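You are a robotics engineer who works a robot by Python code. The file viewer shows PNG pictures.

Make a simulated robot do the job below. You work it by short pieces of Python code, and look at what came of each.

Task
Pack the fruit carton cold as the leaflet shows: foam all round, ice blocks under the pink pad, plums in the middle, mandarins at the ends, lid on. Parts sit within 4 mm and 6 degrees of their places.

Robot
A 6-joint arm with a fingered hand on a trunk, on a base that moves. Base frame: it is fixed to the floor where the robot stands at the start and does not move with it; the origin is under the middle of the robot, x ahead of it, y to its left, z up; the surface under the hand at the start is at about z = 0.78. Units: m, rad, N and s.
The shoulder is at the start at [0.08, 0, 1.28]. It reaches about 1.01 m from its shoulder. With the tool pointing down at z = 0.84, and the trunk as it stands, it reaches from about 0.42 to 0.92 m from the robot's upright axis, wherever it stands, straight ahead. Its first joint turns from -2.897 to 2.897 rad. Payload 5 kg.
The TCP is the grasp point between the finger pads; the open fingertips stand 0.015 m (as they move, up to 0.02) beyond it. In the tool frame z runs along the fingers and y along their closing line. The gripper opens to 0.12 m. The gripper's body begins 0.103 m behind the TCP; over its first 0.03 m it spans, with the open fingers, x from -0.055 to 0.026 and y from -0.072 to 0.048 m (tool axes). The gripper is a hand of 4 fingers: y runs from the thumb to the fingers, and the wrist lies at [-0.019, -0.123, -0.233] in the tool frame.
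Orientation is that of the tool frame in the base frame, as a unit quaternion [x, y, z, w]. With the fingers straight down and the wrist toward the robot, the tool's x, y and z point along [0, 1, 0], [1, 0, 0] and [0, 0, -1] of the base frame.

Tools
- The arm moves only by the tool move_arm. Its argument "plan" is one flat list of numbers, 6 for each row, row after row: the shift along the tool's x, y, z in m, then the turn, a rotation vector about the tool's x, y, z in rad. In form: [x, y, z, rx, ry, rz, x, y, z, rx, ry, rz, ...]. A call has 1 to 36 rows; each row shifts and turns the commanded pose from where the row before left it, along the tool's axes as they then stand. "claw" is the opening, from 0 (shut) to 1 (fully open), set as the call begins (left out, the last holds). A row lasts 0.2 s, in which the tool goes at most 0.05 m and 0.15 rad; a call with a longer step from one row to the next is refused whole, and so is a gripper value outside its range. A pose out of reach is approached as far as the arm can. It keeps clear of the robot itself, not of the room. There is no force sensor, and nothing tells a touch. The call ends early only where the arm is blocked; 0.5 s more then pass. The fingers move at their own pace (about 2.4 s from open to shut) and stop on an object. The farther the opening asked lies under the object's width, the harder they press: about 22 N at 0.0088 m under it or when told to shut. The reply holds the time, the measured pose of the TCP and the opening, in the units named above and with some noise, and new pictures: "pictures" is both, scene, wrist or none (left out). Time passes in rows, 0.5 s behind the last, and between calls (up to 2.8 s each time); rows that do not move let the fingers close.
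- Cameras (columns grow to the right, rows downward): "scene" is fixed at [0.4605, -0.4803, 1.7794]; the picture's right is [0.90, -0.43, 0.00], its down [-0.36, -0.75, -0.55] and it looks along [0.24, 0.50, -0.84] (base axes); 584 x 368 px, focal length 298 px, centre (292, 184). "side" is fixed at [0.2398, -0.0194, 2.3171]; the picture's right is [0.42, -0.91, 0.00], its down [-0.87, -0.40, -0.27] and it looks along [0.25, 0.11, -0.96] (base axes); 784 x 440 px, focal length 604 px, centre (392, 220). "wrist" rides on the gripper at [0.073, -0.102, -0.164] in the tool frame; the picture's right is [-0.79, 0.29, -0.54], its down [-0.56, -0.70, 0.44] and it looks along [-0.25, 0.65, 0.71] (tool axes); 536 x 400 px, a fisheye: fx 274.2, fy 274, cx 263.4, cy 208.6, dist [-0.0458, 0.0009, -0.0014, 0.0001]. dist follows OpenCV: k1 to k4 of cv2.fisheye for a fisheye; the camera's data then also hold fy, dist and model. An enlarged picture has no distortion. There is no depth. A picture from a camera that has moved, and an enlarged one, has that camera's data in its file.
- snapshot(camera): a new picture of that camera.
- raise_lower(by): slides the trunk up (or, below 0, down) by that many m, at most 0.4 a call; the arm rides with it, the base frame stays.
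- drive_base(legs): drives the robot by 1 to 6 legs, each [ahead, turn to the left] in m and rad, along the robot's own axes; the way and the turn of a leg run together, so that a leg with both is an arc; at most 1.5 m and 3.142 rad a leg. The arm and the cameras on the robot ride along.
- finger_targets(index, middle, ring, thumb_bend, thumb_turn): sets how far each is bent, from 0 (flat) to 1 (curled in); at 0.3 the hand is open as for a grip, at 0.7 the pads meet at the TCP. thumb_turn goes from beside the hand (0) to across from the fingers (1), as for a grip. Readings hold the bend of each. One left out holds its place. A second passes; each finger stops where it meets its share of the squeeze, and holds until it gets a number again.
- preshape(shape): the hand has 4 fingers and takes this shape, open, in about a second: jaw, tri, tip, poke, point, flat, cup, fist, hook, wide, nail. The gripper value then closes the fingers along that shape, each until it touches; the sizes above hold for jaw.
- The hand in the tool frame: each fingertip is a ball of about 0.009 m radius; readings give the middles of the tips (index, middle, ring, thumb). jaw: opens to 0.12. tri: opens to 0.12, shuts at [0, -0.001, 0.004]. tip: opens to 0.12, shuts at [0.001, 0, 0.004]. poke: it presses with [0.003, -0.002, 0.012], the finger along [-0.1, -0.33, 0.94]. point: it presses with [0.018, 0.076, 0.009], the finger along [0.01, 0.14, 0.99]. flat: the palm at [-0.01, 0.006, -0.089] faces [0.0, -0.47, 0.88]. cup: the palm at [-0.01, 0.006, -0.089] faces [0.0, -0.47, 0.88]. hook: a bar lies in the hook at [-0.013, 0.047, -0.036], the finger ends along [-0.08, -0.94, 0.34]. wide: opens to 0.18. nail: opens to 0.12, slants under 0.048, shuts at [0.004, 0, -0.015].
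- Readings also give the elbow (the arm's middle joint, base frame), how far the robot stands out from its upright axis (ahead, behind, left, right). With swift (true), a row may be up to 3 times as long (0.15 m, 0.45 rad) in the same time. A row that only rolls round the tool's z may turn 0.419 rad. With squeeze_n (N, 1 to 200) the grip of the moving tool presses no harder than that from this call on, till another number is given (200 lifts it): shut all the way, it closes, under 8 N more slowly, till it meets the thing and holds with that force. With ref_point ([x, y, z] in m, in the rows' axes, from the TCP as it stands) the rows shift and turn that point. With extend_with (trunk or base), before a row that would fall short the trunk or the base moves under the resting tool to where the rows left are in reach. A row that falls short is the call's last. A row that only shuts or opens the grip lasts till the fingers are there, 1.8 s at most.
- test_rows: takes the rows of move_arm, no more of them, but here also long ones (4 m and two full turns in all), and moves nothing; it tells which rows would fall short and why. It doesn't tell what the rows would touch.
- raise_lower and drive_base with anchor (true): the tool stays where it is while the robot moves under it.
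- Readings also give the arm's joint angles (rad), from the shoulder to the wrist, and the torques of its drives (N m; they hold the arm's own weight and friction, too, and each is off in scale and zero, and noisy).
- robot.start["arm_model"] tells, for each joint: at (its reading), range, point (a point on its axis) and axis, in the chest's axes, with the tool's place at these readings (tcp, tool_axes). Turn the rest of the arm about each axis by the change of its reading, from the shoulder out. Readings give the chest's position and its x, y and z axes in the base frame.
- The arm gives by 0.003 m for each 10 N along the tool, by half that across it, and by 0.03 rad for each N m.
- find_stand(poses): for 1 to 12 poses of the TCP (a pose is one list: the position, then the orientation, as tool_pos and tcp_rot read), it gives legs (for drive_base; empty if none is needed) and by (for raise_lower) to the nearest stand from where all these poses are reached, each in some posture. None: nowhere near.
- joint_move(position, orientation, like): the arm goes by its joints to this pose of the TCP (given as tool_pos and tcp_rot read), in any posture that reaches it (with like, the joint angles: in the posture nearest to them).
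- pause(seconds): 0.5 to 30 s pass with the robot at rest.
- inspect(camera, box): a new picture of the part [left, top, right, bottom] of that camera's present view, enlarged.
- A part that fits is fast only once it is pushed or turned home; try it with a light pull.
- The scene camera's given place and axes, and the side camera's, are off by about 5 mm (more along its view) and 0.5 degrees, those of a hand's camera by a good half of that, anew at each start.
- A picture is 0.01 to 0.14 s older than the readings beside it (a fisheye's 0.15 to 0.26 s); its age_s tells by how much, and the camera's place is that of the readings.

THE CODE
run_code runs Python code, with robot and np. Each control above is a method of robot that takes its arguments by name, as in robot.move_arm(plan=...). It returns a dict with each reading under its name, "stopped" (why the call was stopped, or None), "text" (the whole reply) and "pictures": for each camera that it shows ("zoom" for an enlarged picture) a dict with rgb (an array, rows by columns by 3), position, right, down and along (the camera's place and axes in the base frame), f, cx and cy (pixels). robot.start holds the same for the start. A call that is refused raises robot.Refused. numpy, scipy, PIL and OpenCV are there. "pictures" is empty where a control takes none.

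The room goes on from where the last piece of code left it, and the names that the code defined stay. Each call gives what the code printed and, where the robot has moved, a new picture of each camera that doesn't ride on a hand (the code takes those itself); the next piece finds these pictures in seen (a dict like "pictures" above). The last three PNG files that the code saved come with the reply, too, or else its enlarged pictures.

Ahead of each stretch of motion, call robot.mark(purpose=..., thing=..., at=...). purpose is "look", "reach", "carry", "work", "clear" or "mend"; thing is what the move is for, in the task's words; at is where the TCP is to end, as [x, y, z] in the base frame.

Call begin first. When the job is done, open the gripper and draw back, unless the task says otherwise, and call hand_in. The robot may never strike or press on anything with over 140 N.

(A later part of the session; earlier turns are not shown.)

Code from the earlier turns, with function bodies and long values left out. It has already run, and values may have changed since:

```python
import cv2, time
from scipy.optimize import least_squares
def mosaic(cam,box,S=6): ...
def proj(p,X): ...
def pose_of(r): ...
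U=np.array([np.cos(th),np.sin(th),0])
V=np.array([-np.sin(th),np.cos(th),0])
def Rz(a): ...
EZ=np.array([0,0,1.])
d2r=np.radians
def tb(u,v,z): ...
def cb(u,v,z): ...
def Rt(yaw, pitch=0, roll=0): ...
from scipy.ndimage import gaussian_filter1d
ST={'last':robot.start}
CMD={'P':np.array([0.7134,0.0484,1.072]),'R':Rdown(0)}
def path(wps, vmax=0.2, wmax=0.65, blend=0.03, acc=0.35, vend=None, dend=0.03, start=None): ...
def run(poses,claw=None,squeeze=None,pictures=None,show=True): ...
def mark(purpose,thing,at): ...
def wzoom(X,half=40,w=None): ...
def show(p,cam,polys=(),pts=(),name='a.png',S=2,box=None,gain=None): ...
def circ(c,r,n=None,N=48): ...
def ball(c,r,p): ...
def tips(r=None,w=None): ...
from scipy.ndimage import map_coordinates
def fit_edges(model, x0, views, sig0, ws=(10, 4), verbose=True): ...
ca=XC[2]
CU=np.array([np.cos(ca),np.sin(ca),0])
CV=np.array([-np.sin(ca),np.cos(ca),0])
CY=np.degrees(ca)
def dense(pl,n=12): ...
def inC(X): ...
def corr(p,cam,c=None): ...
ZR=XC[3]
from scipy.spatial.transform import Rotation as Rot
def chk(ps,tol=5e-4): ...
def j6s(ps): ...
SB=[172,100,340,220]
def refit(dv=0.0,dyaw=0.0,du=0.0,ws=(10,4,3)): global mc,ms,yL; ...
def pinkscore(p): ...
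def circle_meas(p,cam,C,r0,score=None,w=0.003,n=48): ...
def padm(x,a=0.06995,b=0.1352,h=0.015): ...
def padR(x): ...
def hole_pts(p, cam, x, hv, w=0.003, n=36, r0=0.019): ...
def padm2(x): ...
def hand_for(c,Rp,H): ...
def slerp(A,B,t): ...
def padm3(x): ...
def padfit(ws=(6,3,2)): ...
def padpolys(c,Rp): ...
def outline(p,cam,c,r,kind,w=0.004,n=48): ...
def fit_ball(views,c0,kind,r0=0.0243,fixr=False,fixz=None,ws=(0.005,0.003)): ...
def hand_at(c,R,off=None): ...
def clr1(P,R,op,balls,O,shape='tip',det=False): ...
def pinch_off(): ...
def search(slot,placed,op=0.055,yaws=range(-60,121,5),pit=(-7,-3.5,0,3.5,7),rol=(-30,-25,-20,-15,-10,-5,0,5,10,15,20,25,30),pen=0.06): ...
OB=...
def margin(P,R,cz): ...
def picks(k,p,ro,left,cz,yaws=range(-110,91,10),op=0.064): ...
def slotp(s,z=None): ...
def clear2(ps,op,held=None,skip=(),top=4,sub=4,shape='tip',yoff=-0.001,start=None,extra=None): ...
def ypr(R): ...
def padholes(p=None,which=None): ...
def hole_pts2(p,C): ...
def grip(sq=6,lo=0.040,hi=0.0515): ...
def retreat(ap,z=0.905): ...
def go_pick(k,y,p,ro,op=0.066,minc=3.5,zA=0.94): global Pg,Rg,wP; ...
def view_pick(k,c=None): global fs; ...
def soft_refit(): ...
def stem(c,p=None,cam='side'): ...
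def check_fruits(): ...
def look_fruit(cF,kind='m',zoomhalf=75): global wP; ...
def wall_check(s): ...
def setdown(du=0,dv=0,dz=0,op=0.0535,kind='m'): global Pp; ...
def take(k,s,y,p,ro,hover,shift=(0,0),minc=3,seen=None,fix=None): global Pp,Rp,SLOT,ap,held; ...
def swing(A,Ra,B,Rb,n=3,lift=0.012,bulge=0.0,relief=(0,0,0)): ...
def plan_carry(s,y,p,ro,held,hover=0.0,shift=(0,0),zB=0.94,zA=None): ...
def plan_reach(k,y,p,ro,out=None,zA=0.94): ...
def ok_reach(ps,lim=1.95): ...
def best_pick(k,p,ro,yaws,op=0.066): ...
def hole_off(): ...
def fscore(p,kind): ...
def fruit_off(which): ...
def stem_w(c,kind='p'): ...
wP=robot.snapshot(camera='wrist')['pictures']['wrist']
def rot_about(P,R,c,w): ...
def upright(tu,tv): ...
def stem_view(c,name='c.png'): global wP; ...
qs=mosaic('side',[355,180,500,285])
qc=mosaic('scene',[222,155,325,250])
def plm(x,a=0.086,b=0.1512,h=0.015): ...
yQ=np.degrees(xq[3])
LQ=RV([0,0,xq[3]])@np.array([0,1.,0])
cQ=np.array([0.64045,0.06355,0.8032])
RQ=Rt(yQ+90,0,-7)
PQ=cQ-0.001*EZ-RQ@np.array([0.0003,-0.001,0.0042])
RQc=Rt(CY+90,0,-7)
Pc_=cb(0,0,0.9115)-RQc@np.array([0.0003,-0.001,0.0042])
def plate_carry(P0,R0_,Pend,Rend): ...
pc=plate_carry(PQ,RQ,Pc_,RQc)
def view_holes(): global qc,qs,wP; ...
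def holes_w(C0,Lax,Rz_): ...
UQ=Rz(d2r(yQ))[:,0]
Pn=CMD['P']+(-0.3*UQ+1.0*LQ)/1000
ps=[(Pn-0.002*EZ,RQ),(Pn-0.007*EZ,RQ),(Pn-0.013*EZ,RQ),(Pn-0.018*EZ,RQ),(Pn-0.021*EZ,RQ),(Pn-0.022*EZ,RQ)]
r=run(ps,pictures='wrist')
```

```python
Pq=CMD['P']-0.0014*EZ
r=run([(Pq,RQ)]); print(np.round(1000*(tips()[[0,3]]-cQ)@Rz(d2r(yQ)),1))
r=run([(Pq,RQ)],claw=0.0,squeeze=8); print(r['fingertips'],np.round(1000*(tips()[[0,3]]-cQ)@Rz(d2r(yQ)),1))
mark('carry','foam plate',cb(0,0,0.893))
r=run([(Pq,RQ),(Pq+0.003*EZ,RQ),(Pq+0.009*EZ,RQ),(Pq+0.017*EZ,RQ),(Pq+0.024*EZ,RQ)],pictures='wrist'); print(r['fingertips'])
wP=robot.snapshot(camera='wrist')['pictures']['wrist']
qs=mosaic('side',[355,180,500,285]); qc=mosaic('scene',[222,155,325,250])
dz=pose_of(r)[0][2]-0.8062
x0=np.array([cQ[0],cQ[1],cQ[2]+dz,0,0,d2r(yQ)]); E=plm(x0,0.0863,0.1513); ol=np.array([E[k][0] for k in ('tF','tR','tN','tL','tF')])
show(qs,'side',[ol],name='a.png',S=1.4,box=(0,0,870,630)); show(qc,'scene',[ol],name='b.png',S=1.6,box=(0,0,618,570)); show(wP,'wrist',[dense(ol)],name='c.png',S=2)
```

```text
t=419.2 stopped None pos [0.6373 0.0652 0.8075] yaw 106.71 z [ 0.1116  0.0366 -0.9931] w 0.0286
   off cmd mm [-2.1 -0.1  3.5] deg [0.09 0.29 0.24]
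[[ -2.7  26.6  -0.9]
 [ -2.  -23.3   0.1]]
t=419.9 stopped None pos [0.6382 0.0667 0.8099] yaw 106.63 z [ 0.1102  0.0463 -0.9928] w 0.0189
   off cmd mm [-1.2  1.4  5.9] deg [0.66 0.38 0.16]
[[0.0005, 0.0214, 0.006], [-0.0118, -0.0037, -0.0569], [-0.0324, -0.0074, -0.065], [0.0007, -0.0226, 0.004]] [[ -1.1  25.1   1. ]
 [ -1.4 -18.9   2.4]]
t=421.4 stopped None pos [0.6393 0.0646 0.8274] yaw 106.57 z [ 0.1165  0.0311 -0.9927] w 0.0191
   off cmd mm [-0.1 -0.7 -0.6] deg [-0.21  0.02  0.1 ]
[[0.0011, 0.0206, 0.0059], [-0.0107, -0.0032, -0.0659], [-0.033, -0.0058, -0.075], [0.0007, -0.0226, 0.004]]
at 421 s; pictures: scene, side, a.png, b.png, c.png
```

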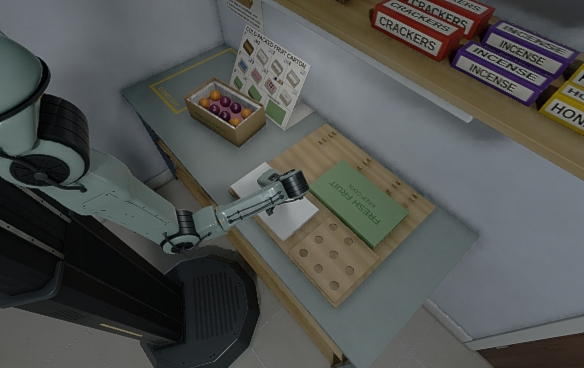

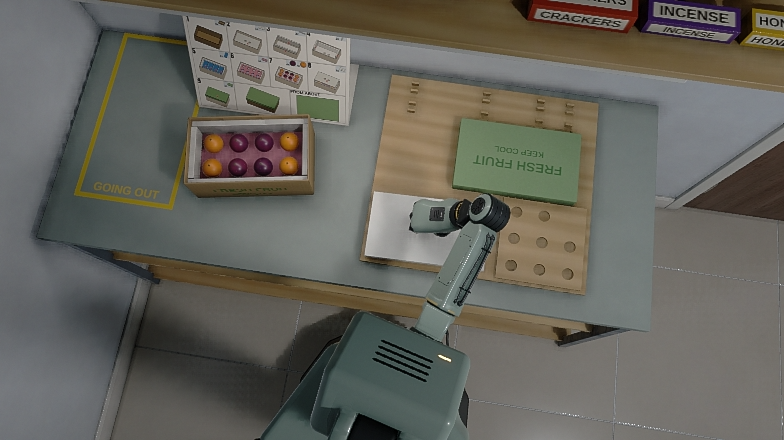

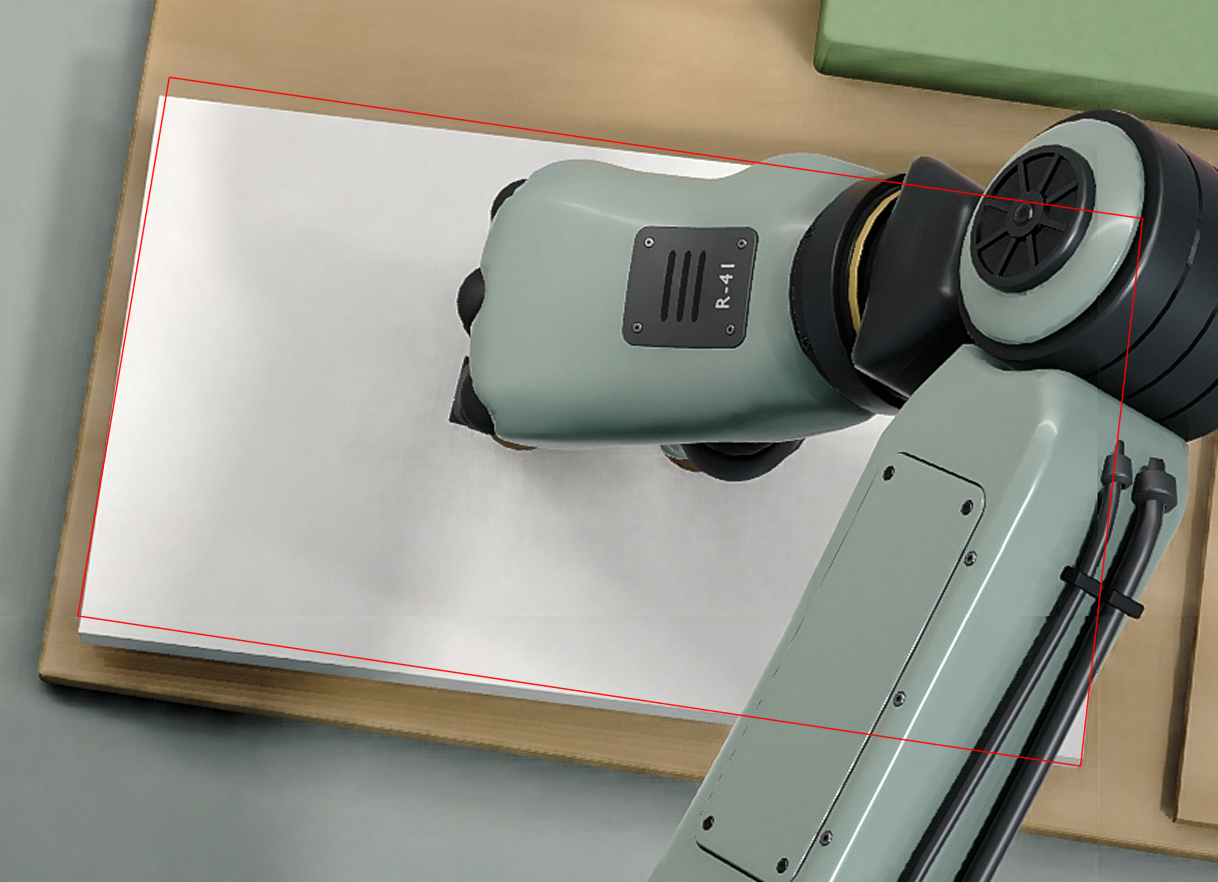

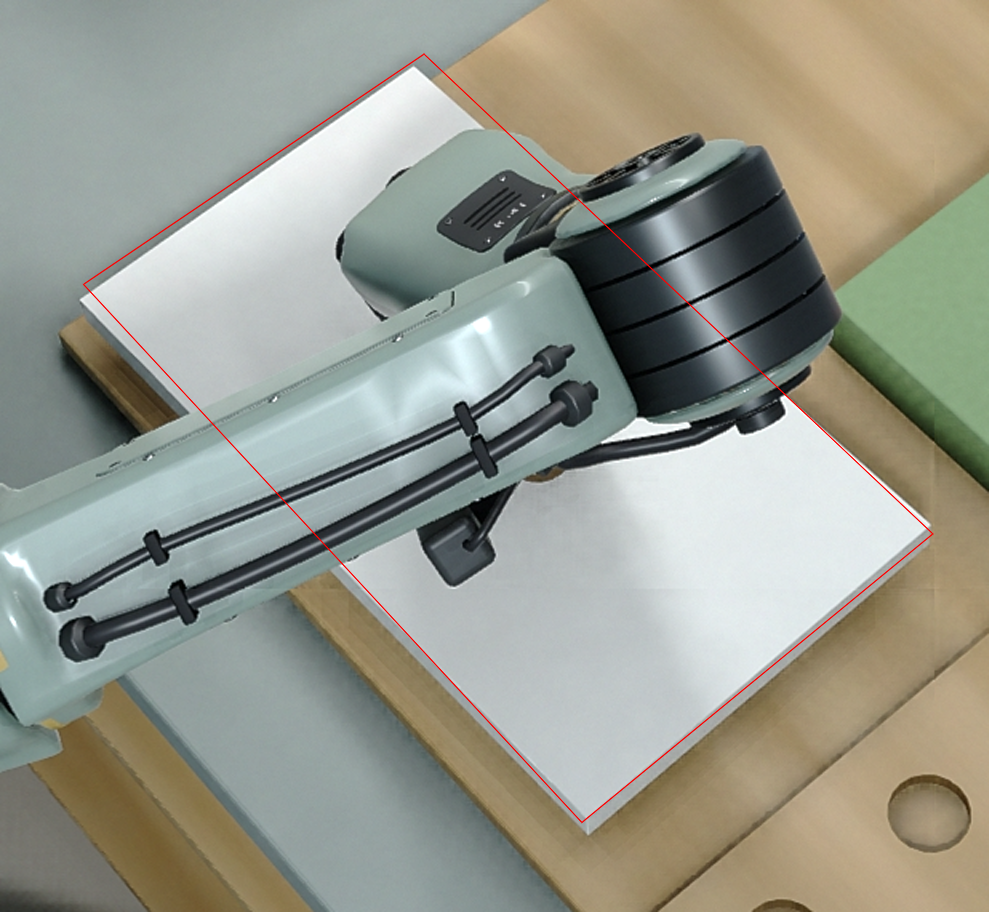

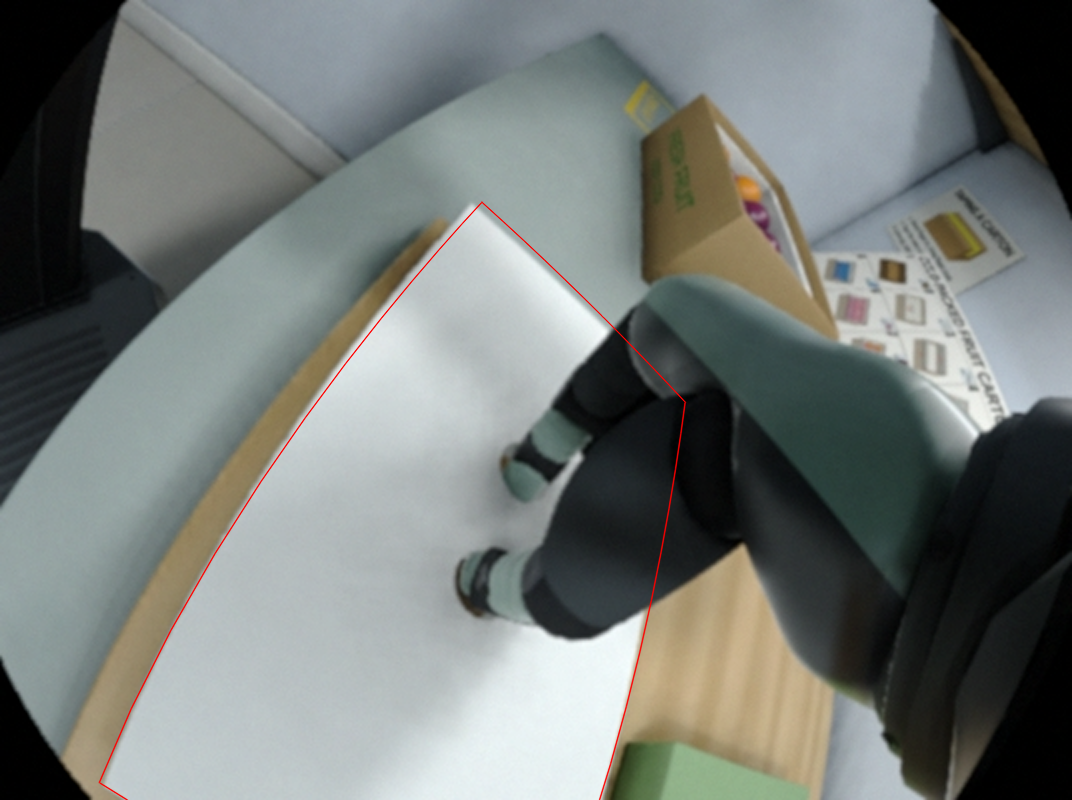

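```python
def plm2(x):
    E=plm(x,0.0863,0.1513)
    def part(k,a,b): A,B=E[k]; return (A+(B-A)*a,A+(B-A)*b)
    for k in ('tF','tN','tL','tR','bN','bR'):
        for a,b in ((0,.15),(0,.3),(0,.45),(0,.6),(.4,1),(.55,1),(.7,1),(.85,1),(.3,.55)): E['%s%02d_%02d'%(k,a*100,b*100)]=part(k,a,b)
    return E
x1=x0+np.array([-0.002,0.001,-0.003,-0.012,0,d2r(1.5)])
views=[(qs,'side',{'tL':0,'tF00_60':0,'tN40_100':0},0.7),(qc,'scene',{'tL':0,'tF00_15':0,'tF70_100':0,'tN00_45':0,'tR':0},0.7)]
xq2,sd=fit_edges(plm2,x1,views,[.005,.005,.006,.06,.06,.03],ws=(7,3,2))
print(xq2,np.degrees(xq2[3:]),sd)
E=plm2(xq2); ol=np.array([E[k][0] for k in ('tF','tR','tN','tL','tF')])
show(qs,'side',[ol],name='a.png',S=1.4,box=(0,0,870,630)); show(qc,'scene',[ol],name='b.png',S=1.6,box=(0,0,618,570))
print('tips in plate frame mm',np.round(1000*(tips()[[0,3]]-xq2[:3])@padR(xq2),1))
Rq_=padR(xq2); wz=wzoom(xq2[:3],45,wP); show(wz,'wrist',[circ(xq2[:3]+s*0.0271*Rq_[:,1],0.013,Rq_[:,2]) for s in (1,-1)],name='c.png',S=1.8)
```

```text
si:tL(n34 0.6/1.3) si:tF00_60(n40 -0.4/0.1) si:tN40_100(n40 -0.4/0.6) sc:tL(n40 0.3/1.0) sc:tF00_15(n40 -0.4/0.1) sc:tF70_100(n39 1.6/0.3) sc:tN00_45(n40 0.7/0.2) sc:tR(n28 1.0/0.8)
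[0.6409 0.0644 0.816  0.0132 0.0012 0.3188] [ 0.756   0.0689 18.2644] [0.0001 0.0002 0.0005 0.0023 0.0031 0.001 ]
tips in plate frame mm [[ -1.3  21.3   5.1]
 [ -2.4 -21.8   7.7]]
at 421 s; pictures: a.png, b.png, c.png
```

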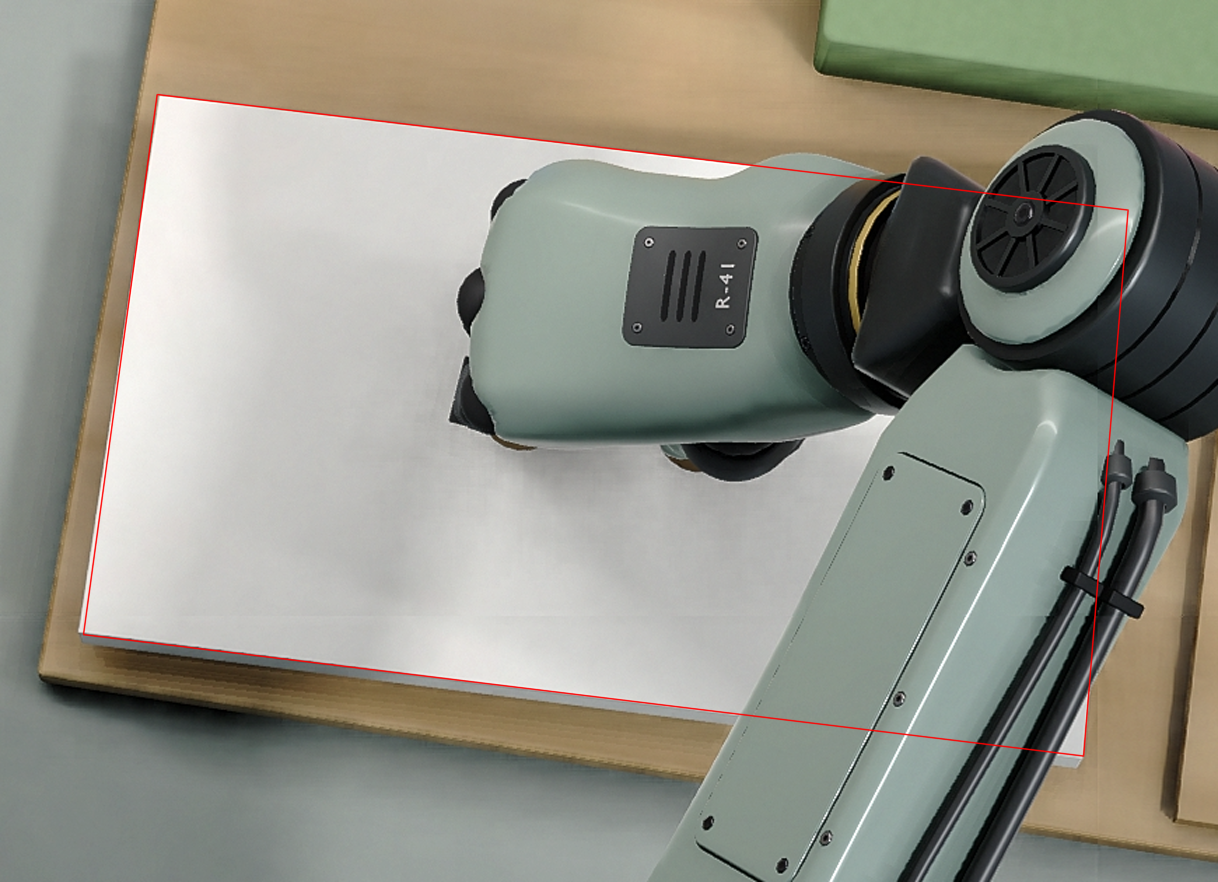

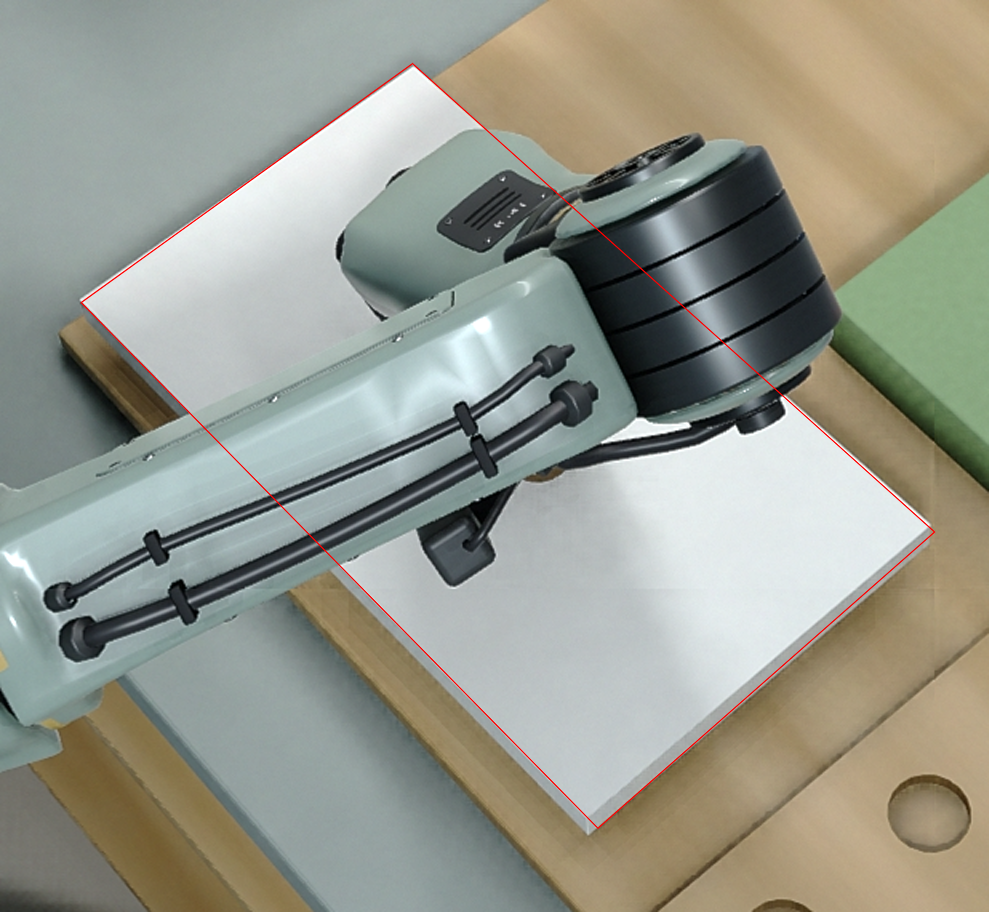

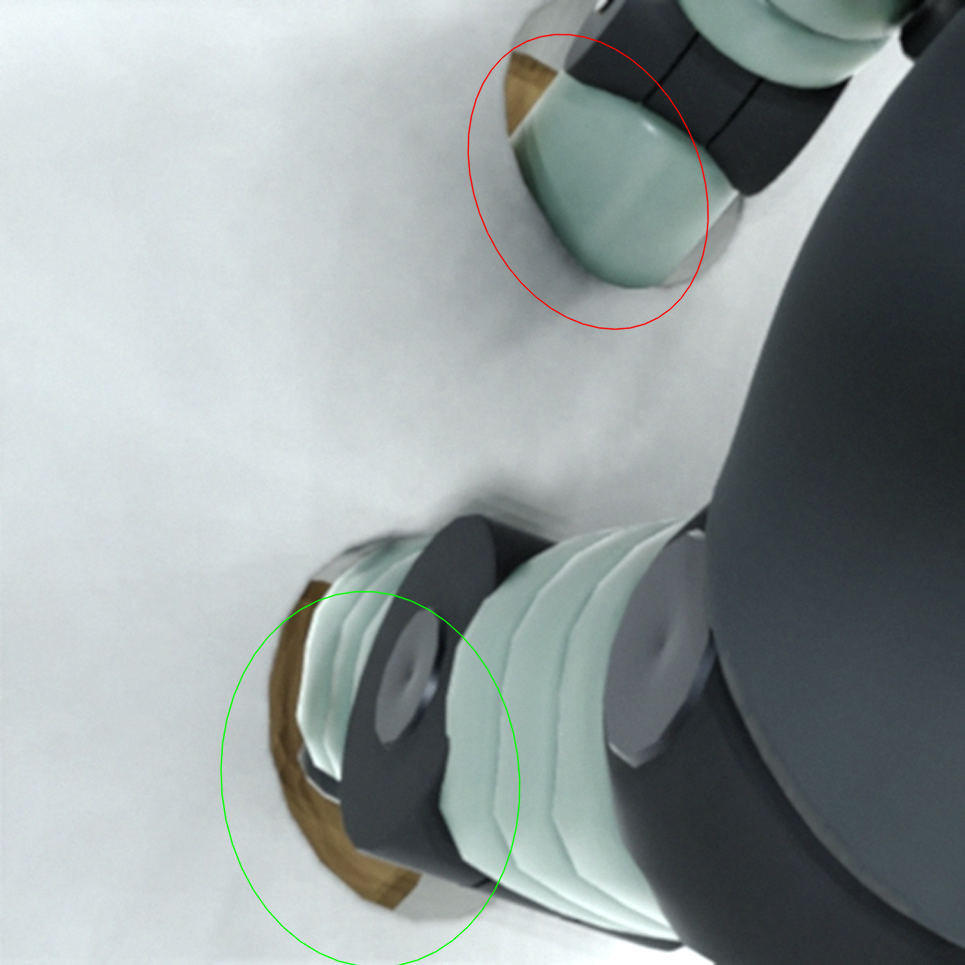

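```python
def corners_of(x,a=0.0863,b=0.1513):
    R=padR(x); return {k:np.array(x[:3])+R@np.array([sa*a,sb*b,0]) for k,(sa,sb) in dict(FL=(1,1),FR=(1,-1),NR=(-1,-1),NL=(-1,1)).items()}
obs=[(qs,'side','FL',np.array([159,96])/1.4),(qs,'side','NL',np.array([79,632])/1.4),(qc,'scene','FL',np.array([414,67])/1.6),(qc,'scene','NL',np.array([80,299])/1.6),(qc,'scene','FR',np.array([932,526])/1.6),(qc,'scene','NR',np.array([588,819])/1.6)]
f=least_squares(lambda x:np.concatenate([proj(corr(p,cam),corners_of(x)[k])-u for p,cam,k,u in obs]),x1,x_scale=[.001,.001,.001,.01,.01,.01]); print(f.x,np.round(f.fun,1))
views=[(qs,'side',{'tL':0,'tF00_60':0,'tN40_100':0},0.7),(qc,'scene',{'tL':0,'tF00_15':0,'tF70_100':0,'tN00_45':0,'tR':0},0.7)]
xq2,sd=fit_edges(plm2,f.x,views,[.002,.002,.002,.02,.02,.01],ws=(2.5,2))
print(xq2,np.degrees(xq2[3:]),sd)
print('tips in plate frame mm',np.round(1000*(tips()[[0,3]]-xq2[:3])@padR(xq2),1))
E=plm2(xq2); ol=np.array([E[k][0] for k in ('tF','tR','tN','tL','tF')])
show(qs,'side',[ol],name='a.png',S=1.4,box=(0,0,870,630)); show(qc,'scene',[ol],name='b.png',S=1.6,box=(0,0,618,570))
Rq_=padR(xq2); wz=wzoom(xq2[:3],45,wP); show(wz,'wrist',[circ(xq2[:3]+s*0.0271*Rq_[:,1],0.013,Rq_[:,2]) for s in (1,-1)],name='c.png',S=1.8)
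```

```text
[ 0.6396  0.0645  0.8205 -0.0248  0.0039  0.3078] [ 0.  -0.3 -0.1  0.4  0.3 -0.1 -0.2  0.2 -0.1  0.3  0.2 -0.4]
si:tL(n40 -0.1/0.1) si:tF00_60(n40 -0.1/0.1) si:tN40_100(n40 -0.4/0.1) sc:tL(n40 0.1/0.1) sc:tF00_15(n40 -0.2/0.0) sc:tF70_100(n38 0.2/0.2) sc:tN00_45(n40 0.4/0.2) sc:tR(n40 -0.0/0.2)
[ 0.6393  0.0645  0.8213 -0.0268 -0.0019  0.306 ] [-1.5351 -0.1095 17.534 ] [0.0001 0.0002 0.0004 0.0019 0.0025 0.0009]
tips in plate frame mm [[  0.   20.7   0.6]
 [ -0.5 -22.5   1.5]]
at 421 s; pictures: a.png, b.png, c.png
```

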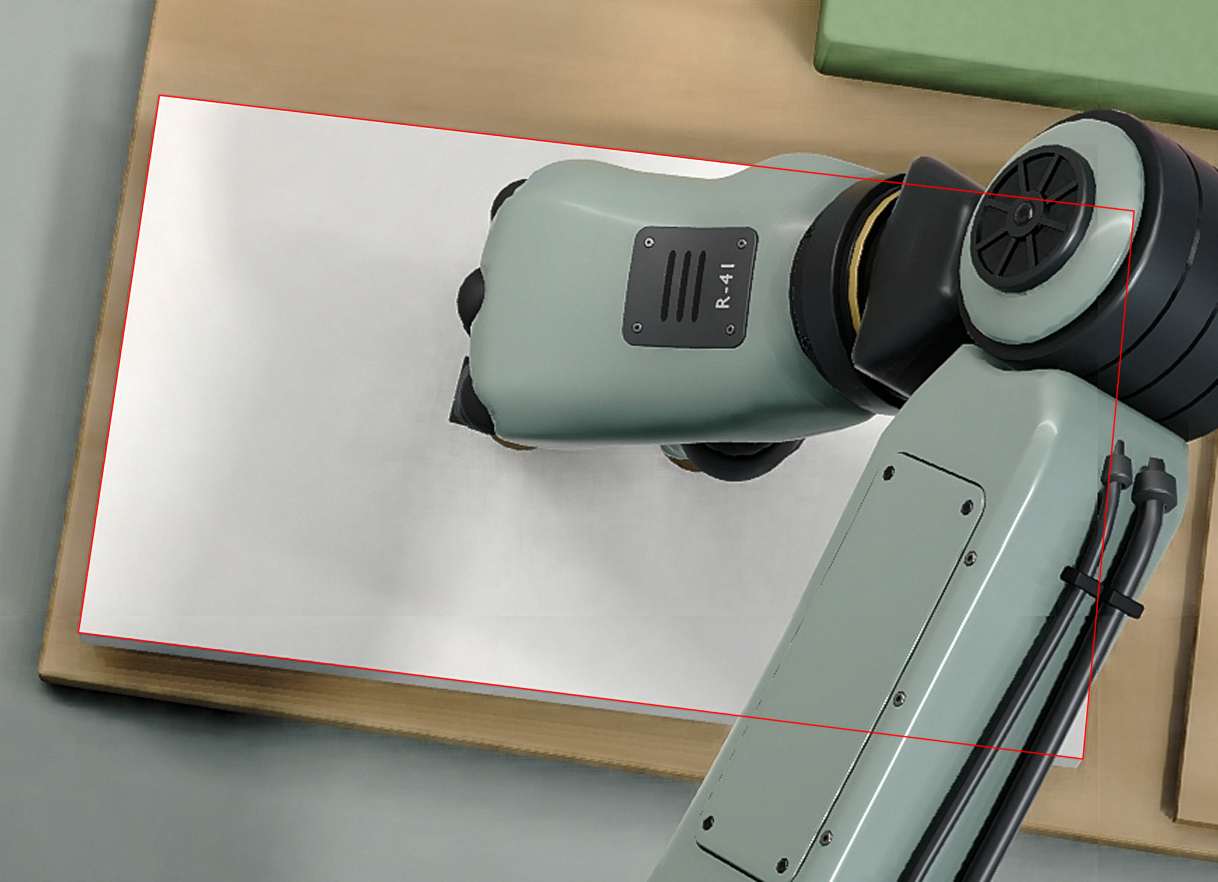

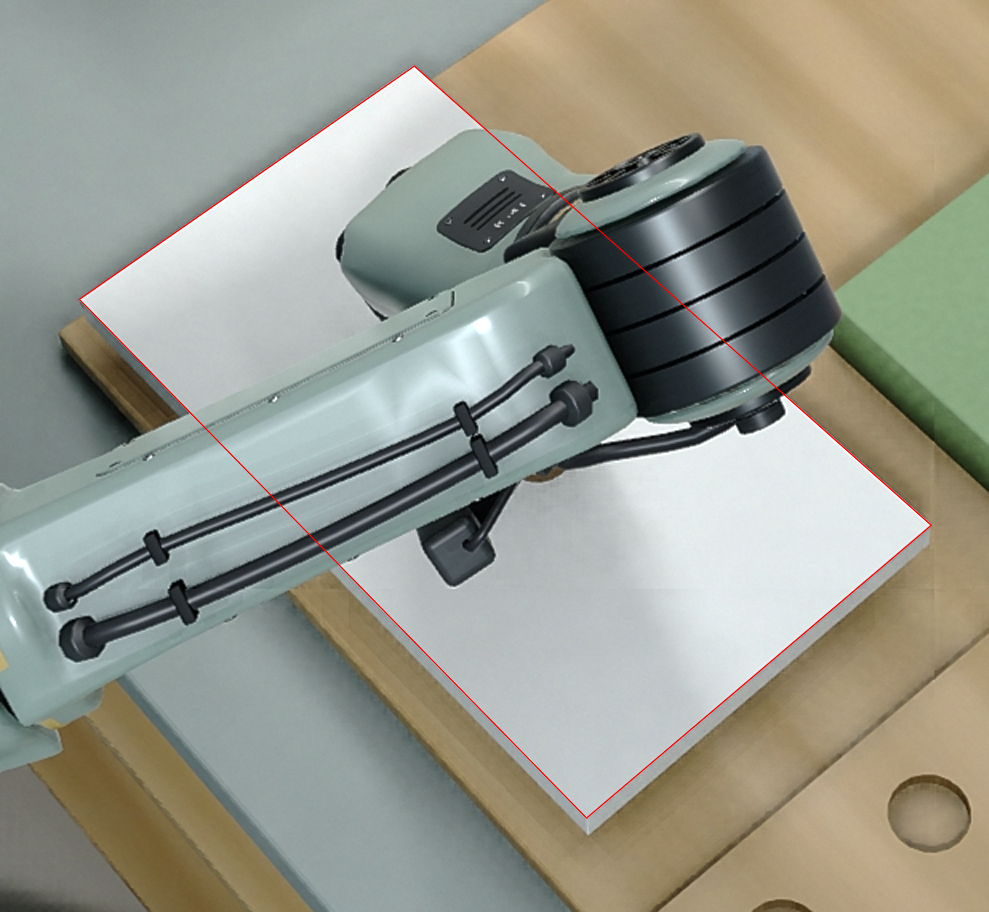

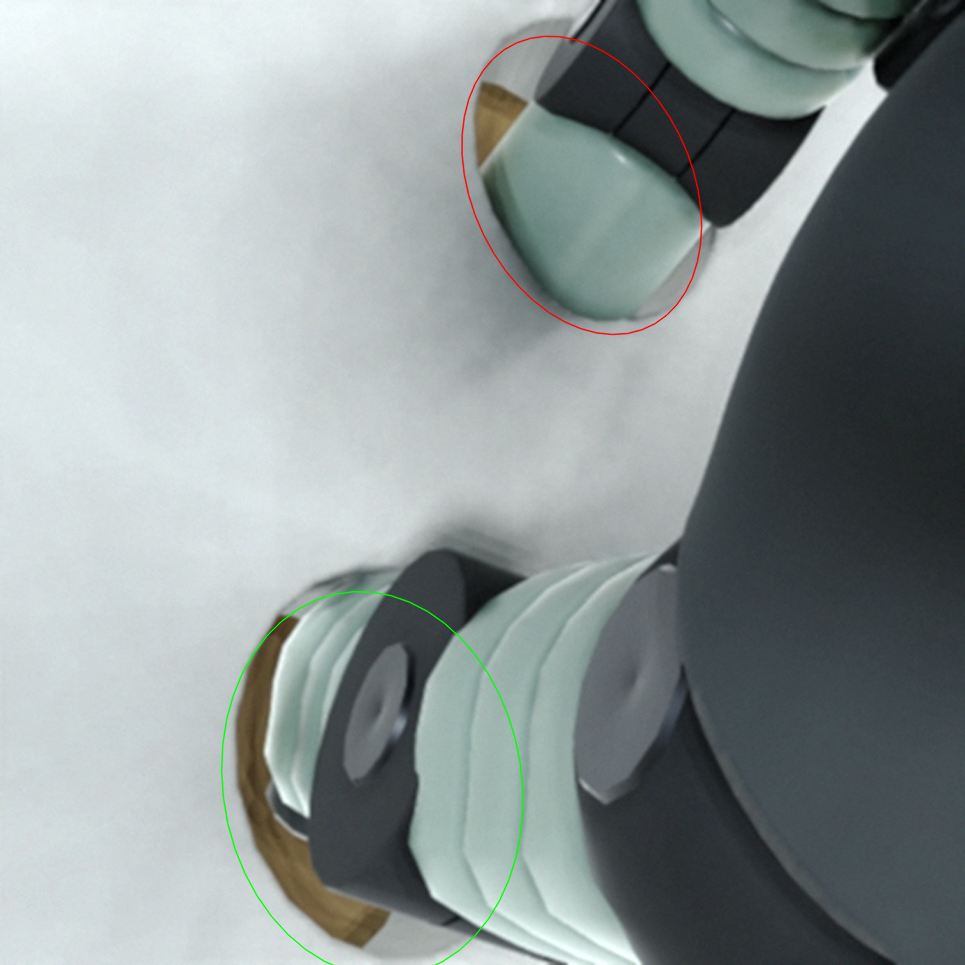

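```python
P,R=pose_of(ST['last']); plH=(R.T@(xq2[:3]-P),R.T@padR(xq2))
Phv,Rhv=hand_for(cb(0,-0.0008,0.9125),Rz(ca),plH); print(ypr(Rhv)-[CY,0,0])
P0,R0_=CMD['P'],CMD['R']
ps=path([(P0+0.015*EZ,R0_),(P0+0.065*EZ+0.045*U+0.04*V,slerp(R0_,Rhv,0.2)),(tb(0.715,0.07,0.94),slerp(R0_,Rhv,0.6)),(np.array([*Phv[:2],0.94]),Rhv),(Phv,Rhv)],vmax=0.15,blend=0.025,acc=0.2,vend=0.04,dend=0.015)
ex={'p%d'%i:(*(plH[0]+plH[1]@np.array([su*0.084,v,z])),2) for i,(su,v,z) in enumerate([(su,v,z) for su in (1,0,-1) for v in (-0.149,-0.075,0,0.075,0.149) for z in (-0.002,-0.013)])}
OB.pop('plate'); chk(ps); assert clear2(ps,0.025,extra=ex,top=4)>4; print(clear2(ps[:-4],0.025,extra=ex,top=4))
r=run(ps,pictures='wrist'); print(r['fingertips'])
wP=robot.snapshot(camera='wrist')['pictures']['wrist']; ms=mosaic('side',SB); mc=mosaic('scene',[178,70,275,160])
P,R=pose_of(r); c=P+R@plH[0]; Rp_=R@plH[1]
def xof(c,Rp):
    yaw=np.arctan2(Rp[1,0],Rp[0,0]); t=Rot.from_matrix(Rp@Rz(-yaw)).as_rotvec(); return np.array([*c,t[0],t[1],yaw])
xpred=xof(c,Rp_); E=plm2(xpred); ol=np.array([E[k][0] for k in ('tF','tR','tN','tL','tF')])
show(ms,'side',[ol],name='a.png',S=1.6,box=(50,60,880,600)); show(mc,'scene',[ol],name='b.png',S=2,box=(0,60,584,480)); show(wP,'wrist',[dense(ol)],name='c.png',S=2)
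```

```text
[89.0421 -1.3051 -7.2547]
rows 24 err 0.0000 j6 1.93 elbow bend 1.02 elbow z 1.02
clearance mm: [('p1', 'cR', 6.9, 23), ('p11', 'cR', 6.9, 23), ('p21', 'cR', 6.9, 23), ('p9', 'cF', 7.2, 23)]
clearance mm: [('p19', 'cN', 19.0, 9), ('p19', 'cR', 19.0, 9), ('p9', 'cR', 20.5, 9), ('p9', 'table', 25.2, 0)]
19.029995143799653
t=426.7 stopped None pos [0.62   0.5612 0.9187] yaw 115.80 z [ 0.1009  0.0783 -0.9918] w 0.0203
   off cmd mm [-1.9  0.7  0.1] deg [ 0.17  0.17 -0.04]
[[0.0011, 0.0206, 0.0059], [-0.011, -0.0038, -0.0657], [-0.0331, -0.0062, -0.0735], [0.0007, -0.0226, 0.004]]
at 427 s; pictures: scene, side, a.png, b.png, c.png
```

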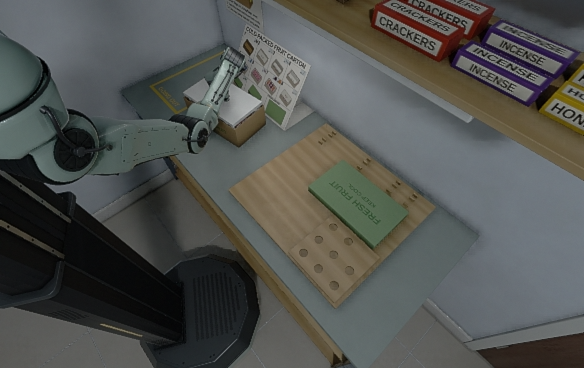

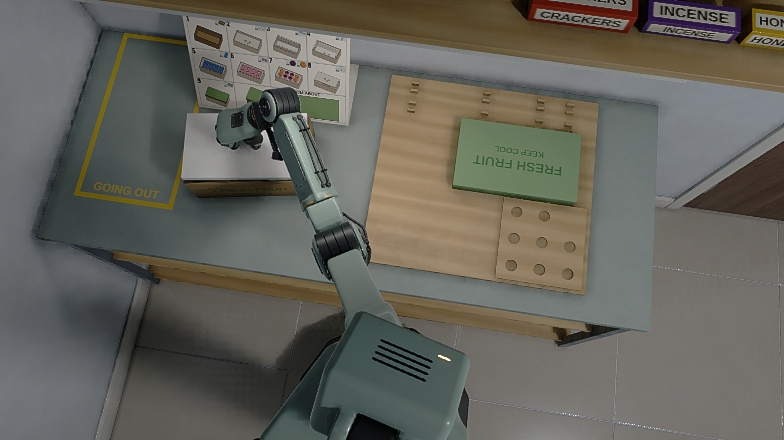

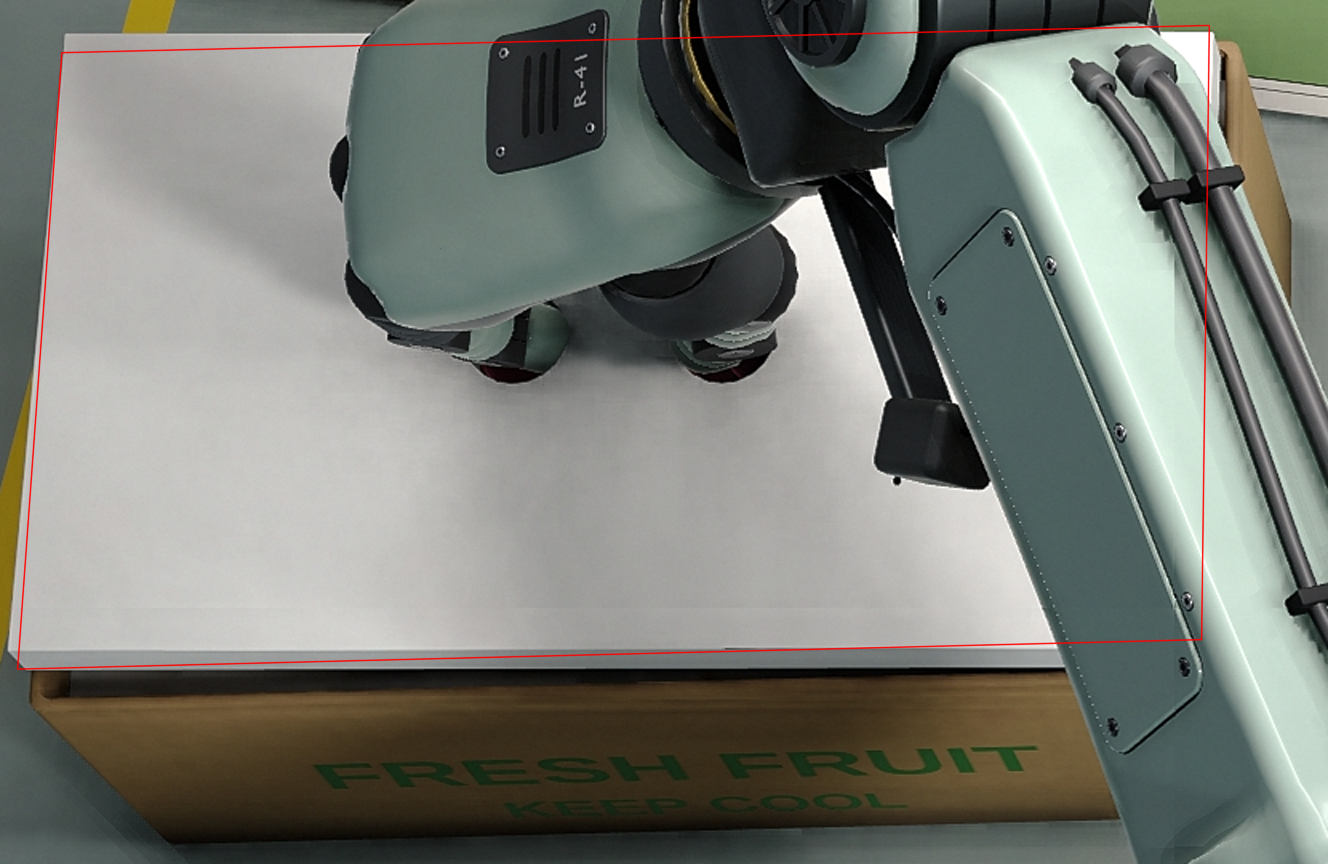

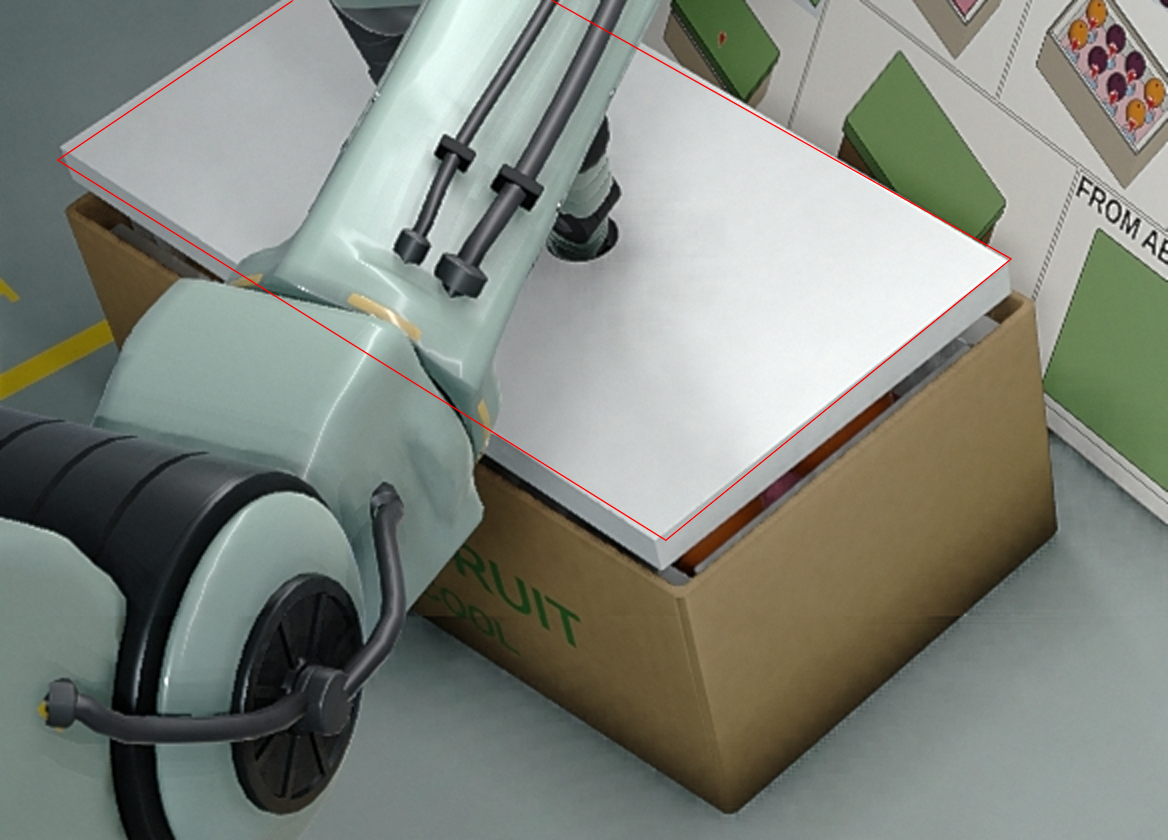

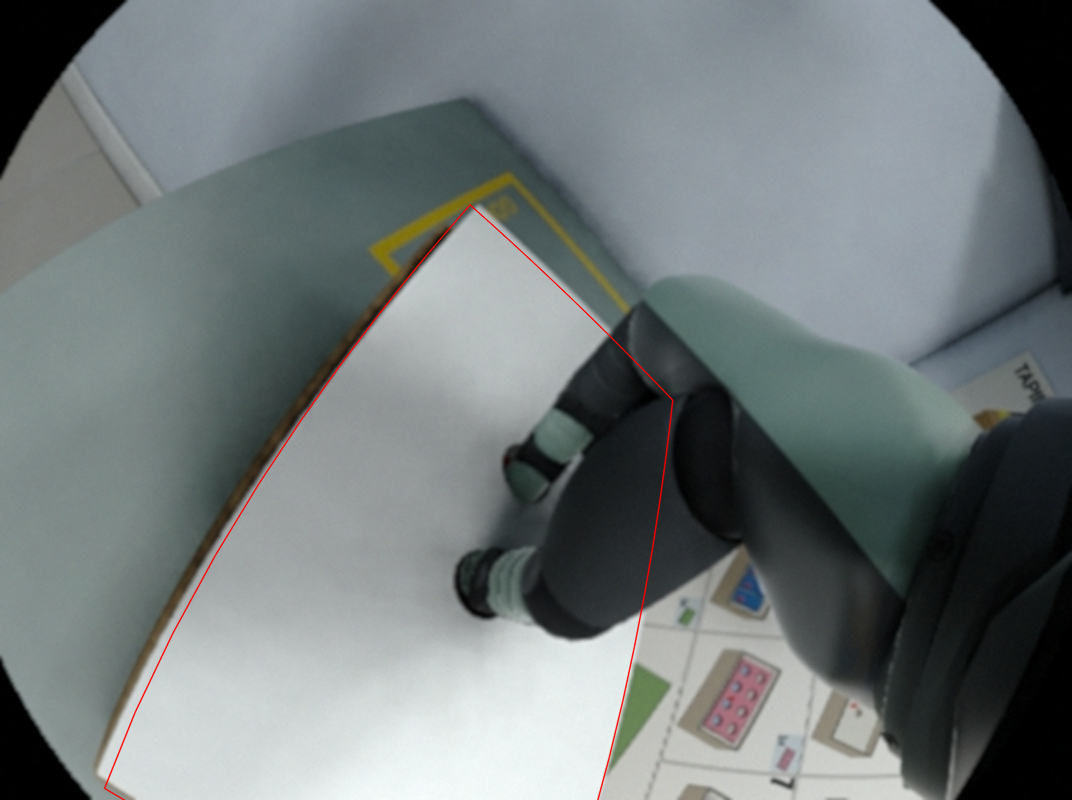

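```python
def plate_fit(x0,obs=None,ws=(2.5,2),side=('tL','tF00_15','tN40_100'),scene=('tF55_100','tN00_15','tR','tN85_100')):
    x=np.array(x0,float)
    if obs:
        f=least_squares(lambda x:np.concatenate([proj(corr(p,cam),corners_of(x)[k])-u for p,cam,k,u in obs]),x,x_scale=[.001,.001,.001,.01,.01,.01]); x=f.x; print(np.round(f.fun,1))
    x,sd=fit_edges(plm2,x,[(ms,'side',{k:0 for k in side},0.7),(mc,'scene',{k:0 for k in scene},0.7)],[.002,.002,.002,.02,.02,.01],ws=ws)
    print('plate',np.round(inC(x[:3]),1),'tilt about u, v, yaw',np.round(np.degrees([x[3:5]@CU[:2],x[3:5]@CV[:2],x[5]-ca]),2),np.round(1000*sd[:3],1))
    print({k:np.round(inC(v),1) for k,v in corners_of(x).items()})
    E=plm2(x); ol=np.array([E[k][0] for k in ('tF','tR','tN','tL','tF')])
    rim=[cb(.0877,.1527,ZR),cb(.0877,-.1527,ZR),cb(-.0877,-.1527,ZR),cb(-.0877,.1527,ZR),cb(.0877,.1527,ZR)]
    show(ms,'side',[ol,rim],name='a.png',S=1.6,box=(30,60,880,600)); show(mc,'scene',[ol,rim],name='b.png',S=2,box=(0,40,584,480))
    return x
sS=lambda a,b:np.array([a,b])/1.6+[50,60]; sC=lambda a,b:np.array([a,b])/2+[0,60]
xq3=plate_fit(xpred,[(ms,'side','FL',sS(65,34)),(ms,'side','NL',sS(9,651)),(ms,'side','FR',sS(1215,32)),(mc,'scene','NL',sC(61,148)),(mc,'scene','NR',sC(657,538)),(mc,'scene','FR',sC(1010,259))])
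```

```text
[ 0.6  0.  -0.3  0.5 -0.2 -1.1 -0.  -0.5 -0.5  0.5 -0.1  0.7]
si:tL(n40 0.0/0.1) si:tF00_15(n40 -0.1/0.1) si:tN40_100(n40 -0.2/0.3) sc:tF55_100(n40 0.1/0.1) sc:tN00_15(n40 0.1/0.1) sc:tR(n40 -0.0/0.1) sc:tN85_100(n40 0.0/0.1)
plate [ -0.2   1.5 913.7] tilt about u, v, yaw [ 0.39 -0.33 -1.31] [0.2 0.5 0.7]
{'FL': array([ 89.5, 150.8, 915.2]), 'FR': array([  82.6, -151.7,  913.1]), 'NR': array([ -90. , -147.8,  912.1]), 'NL': array([-83. , 154.7, 914.3])}
at 427 s; pictures: a.png, b.png
```

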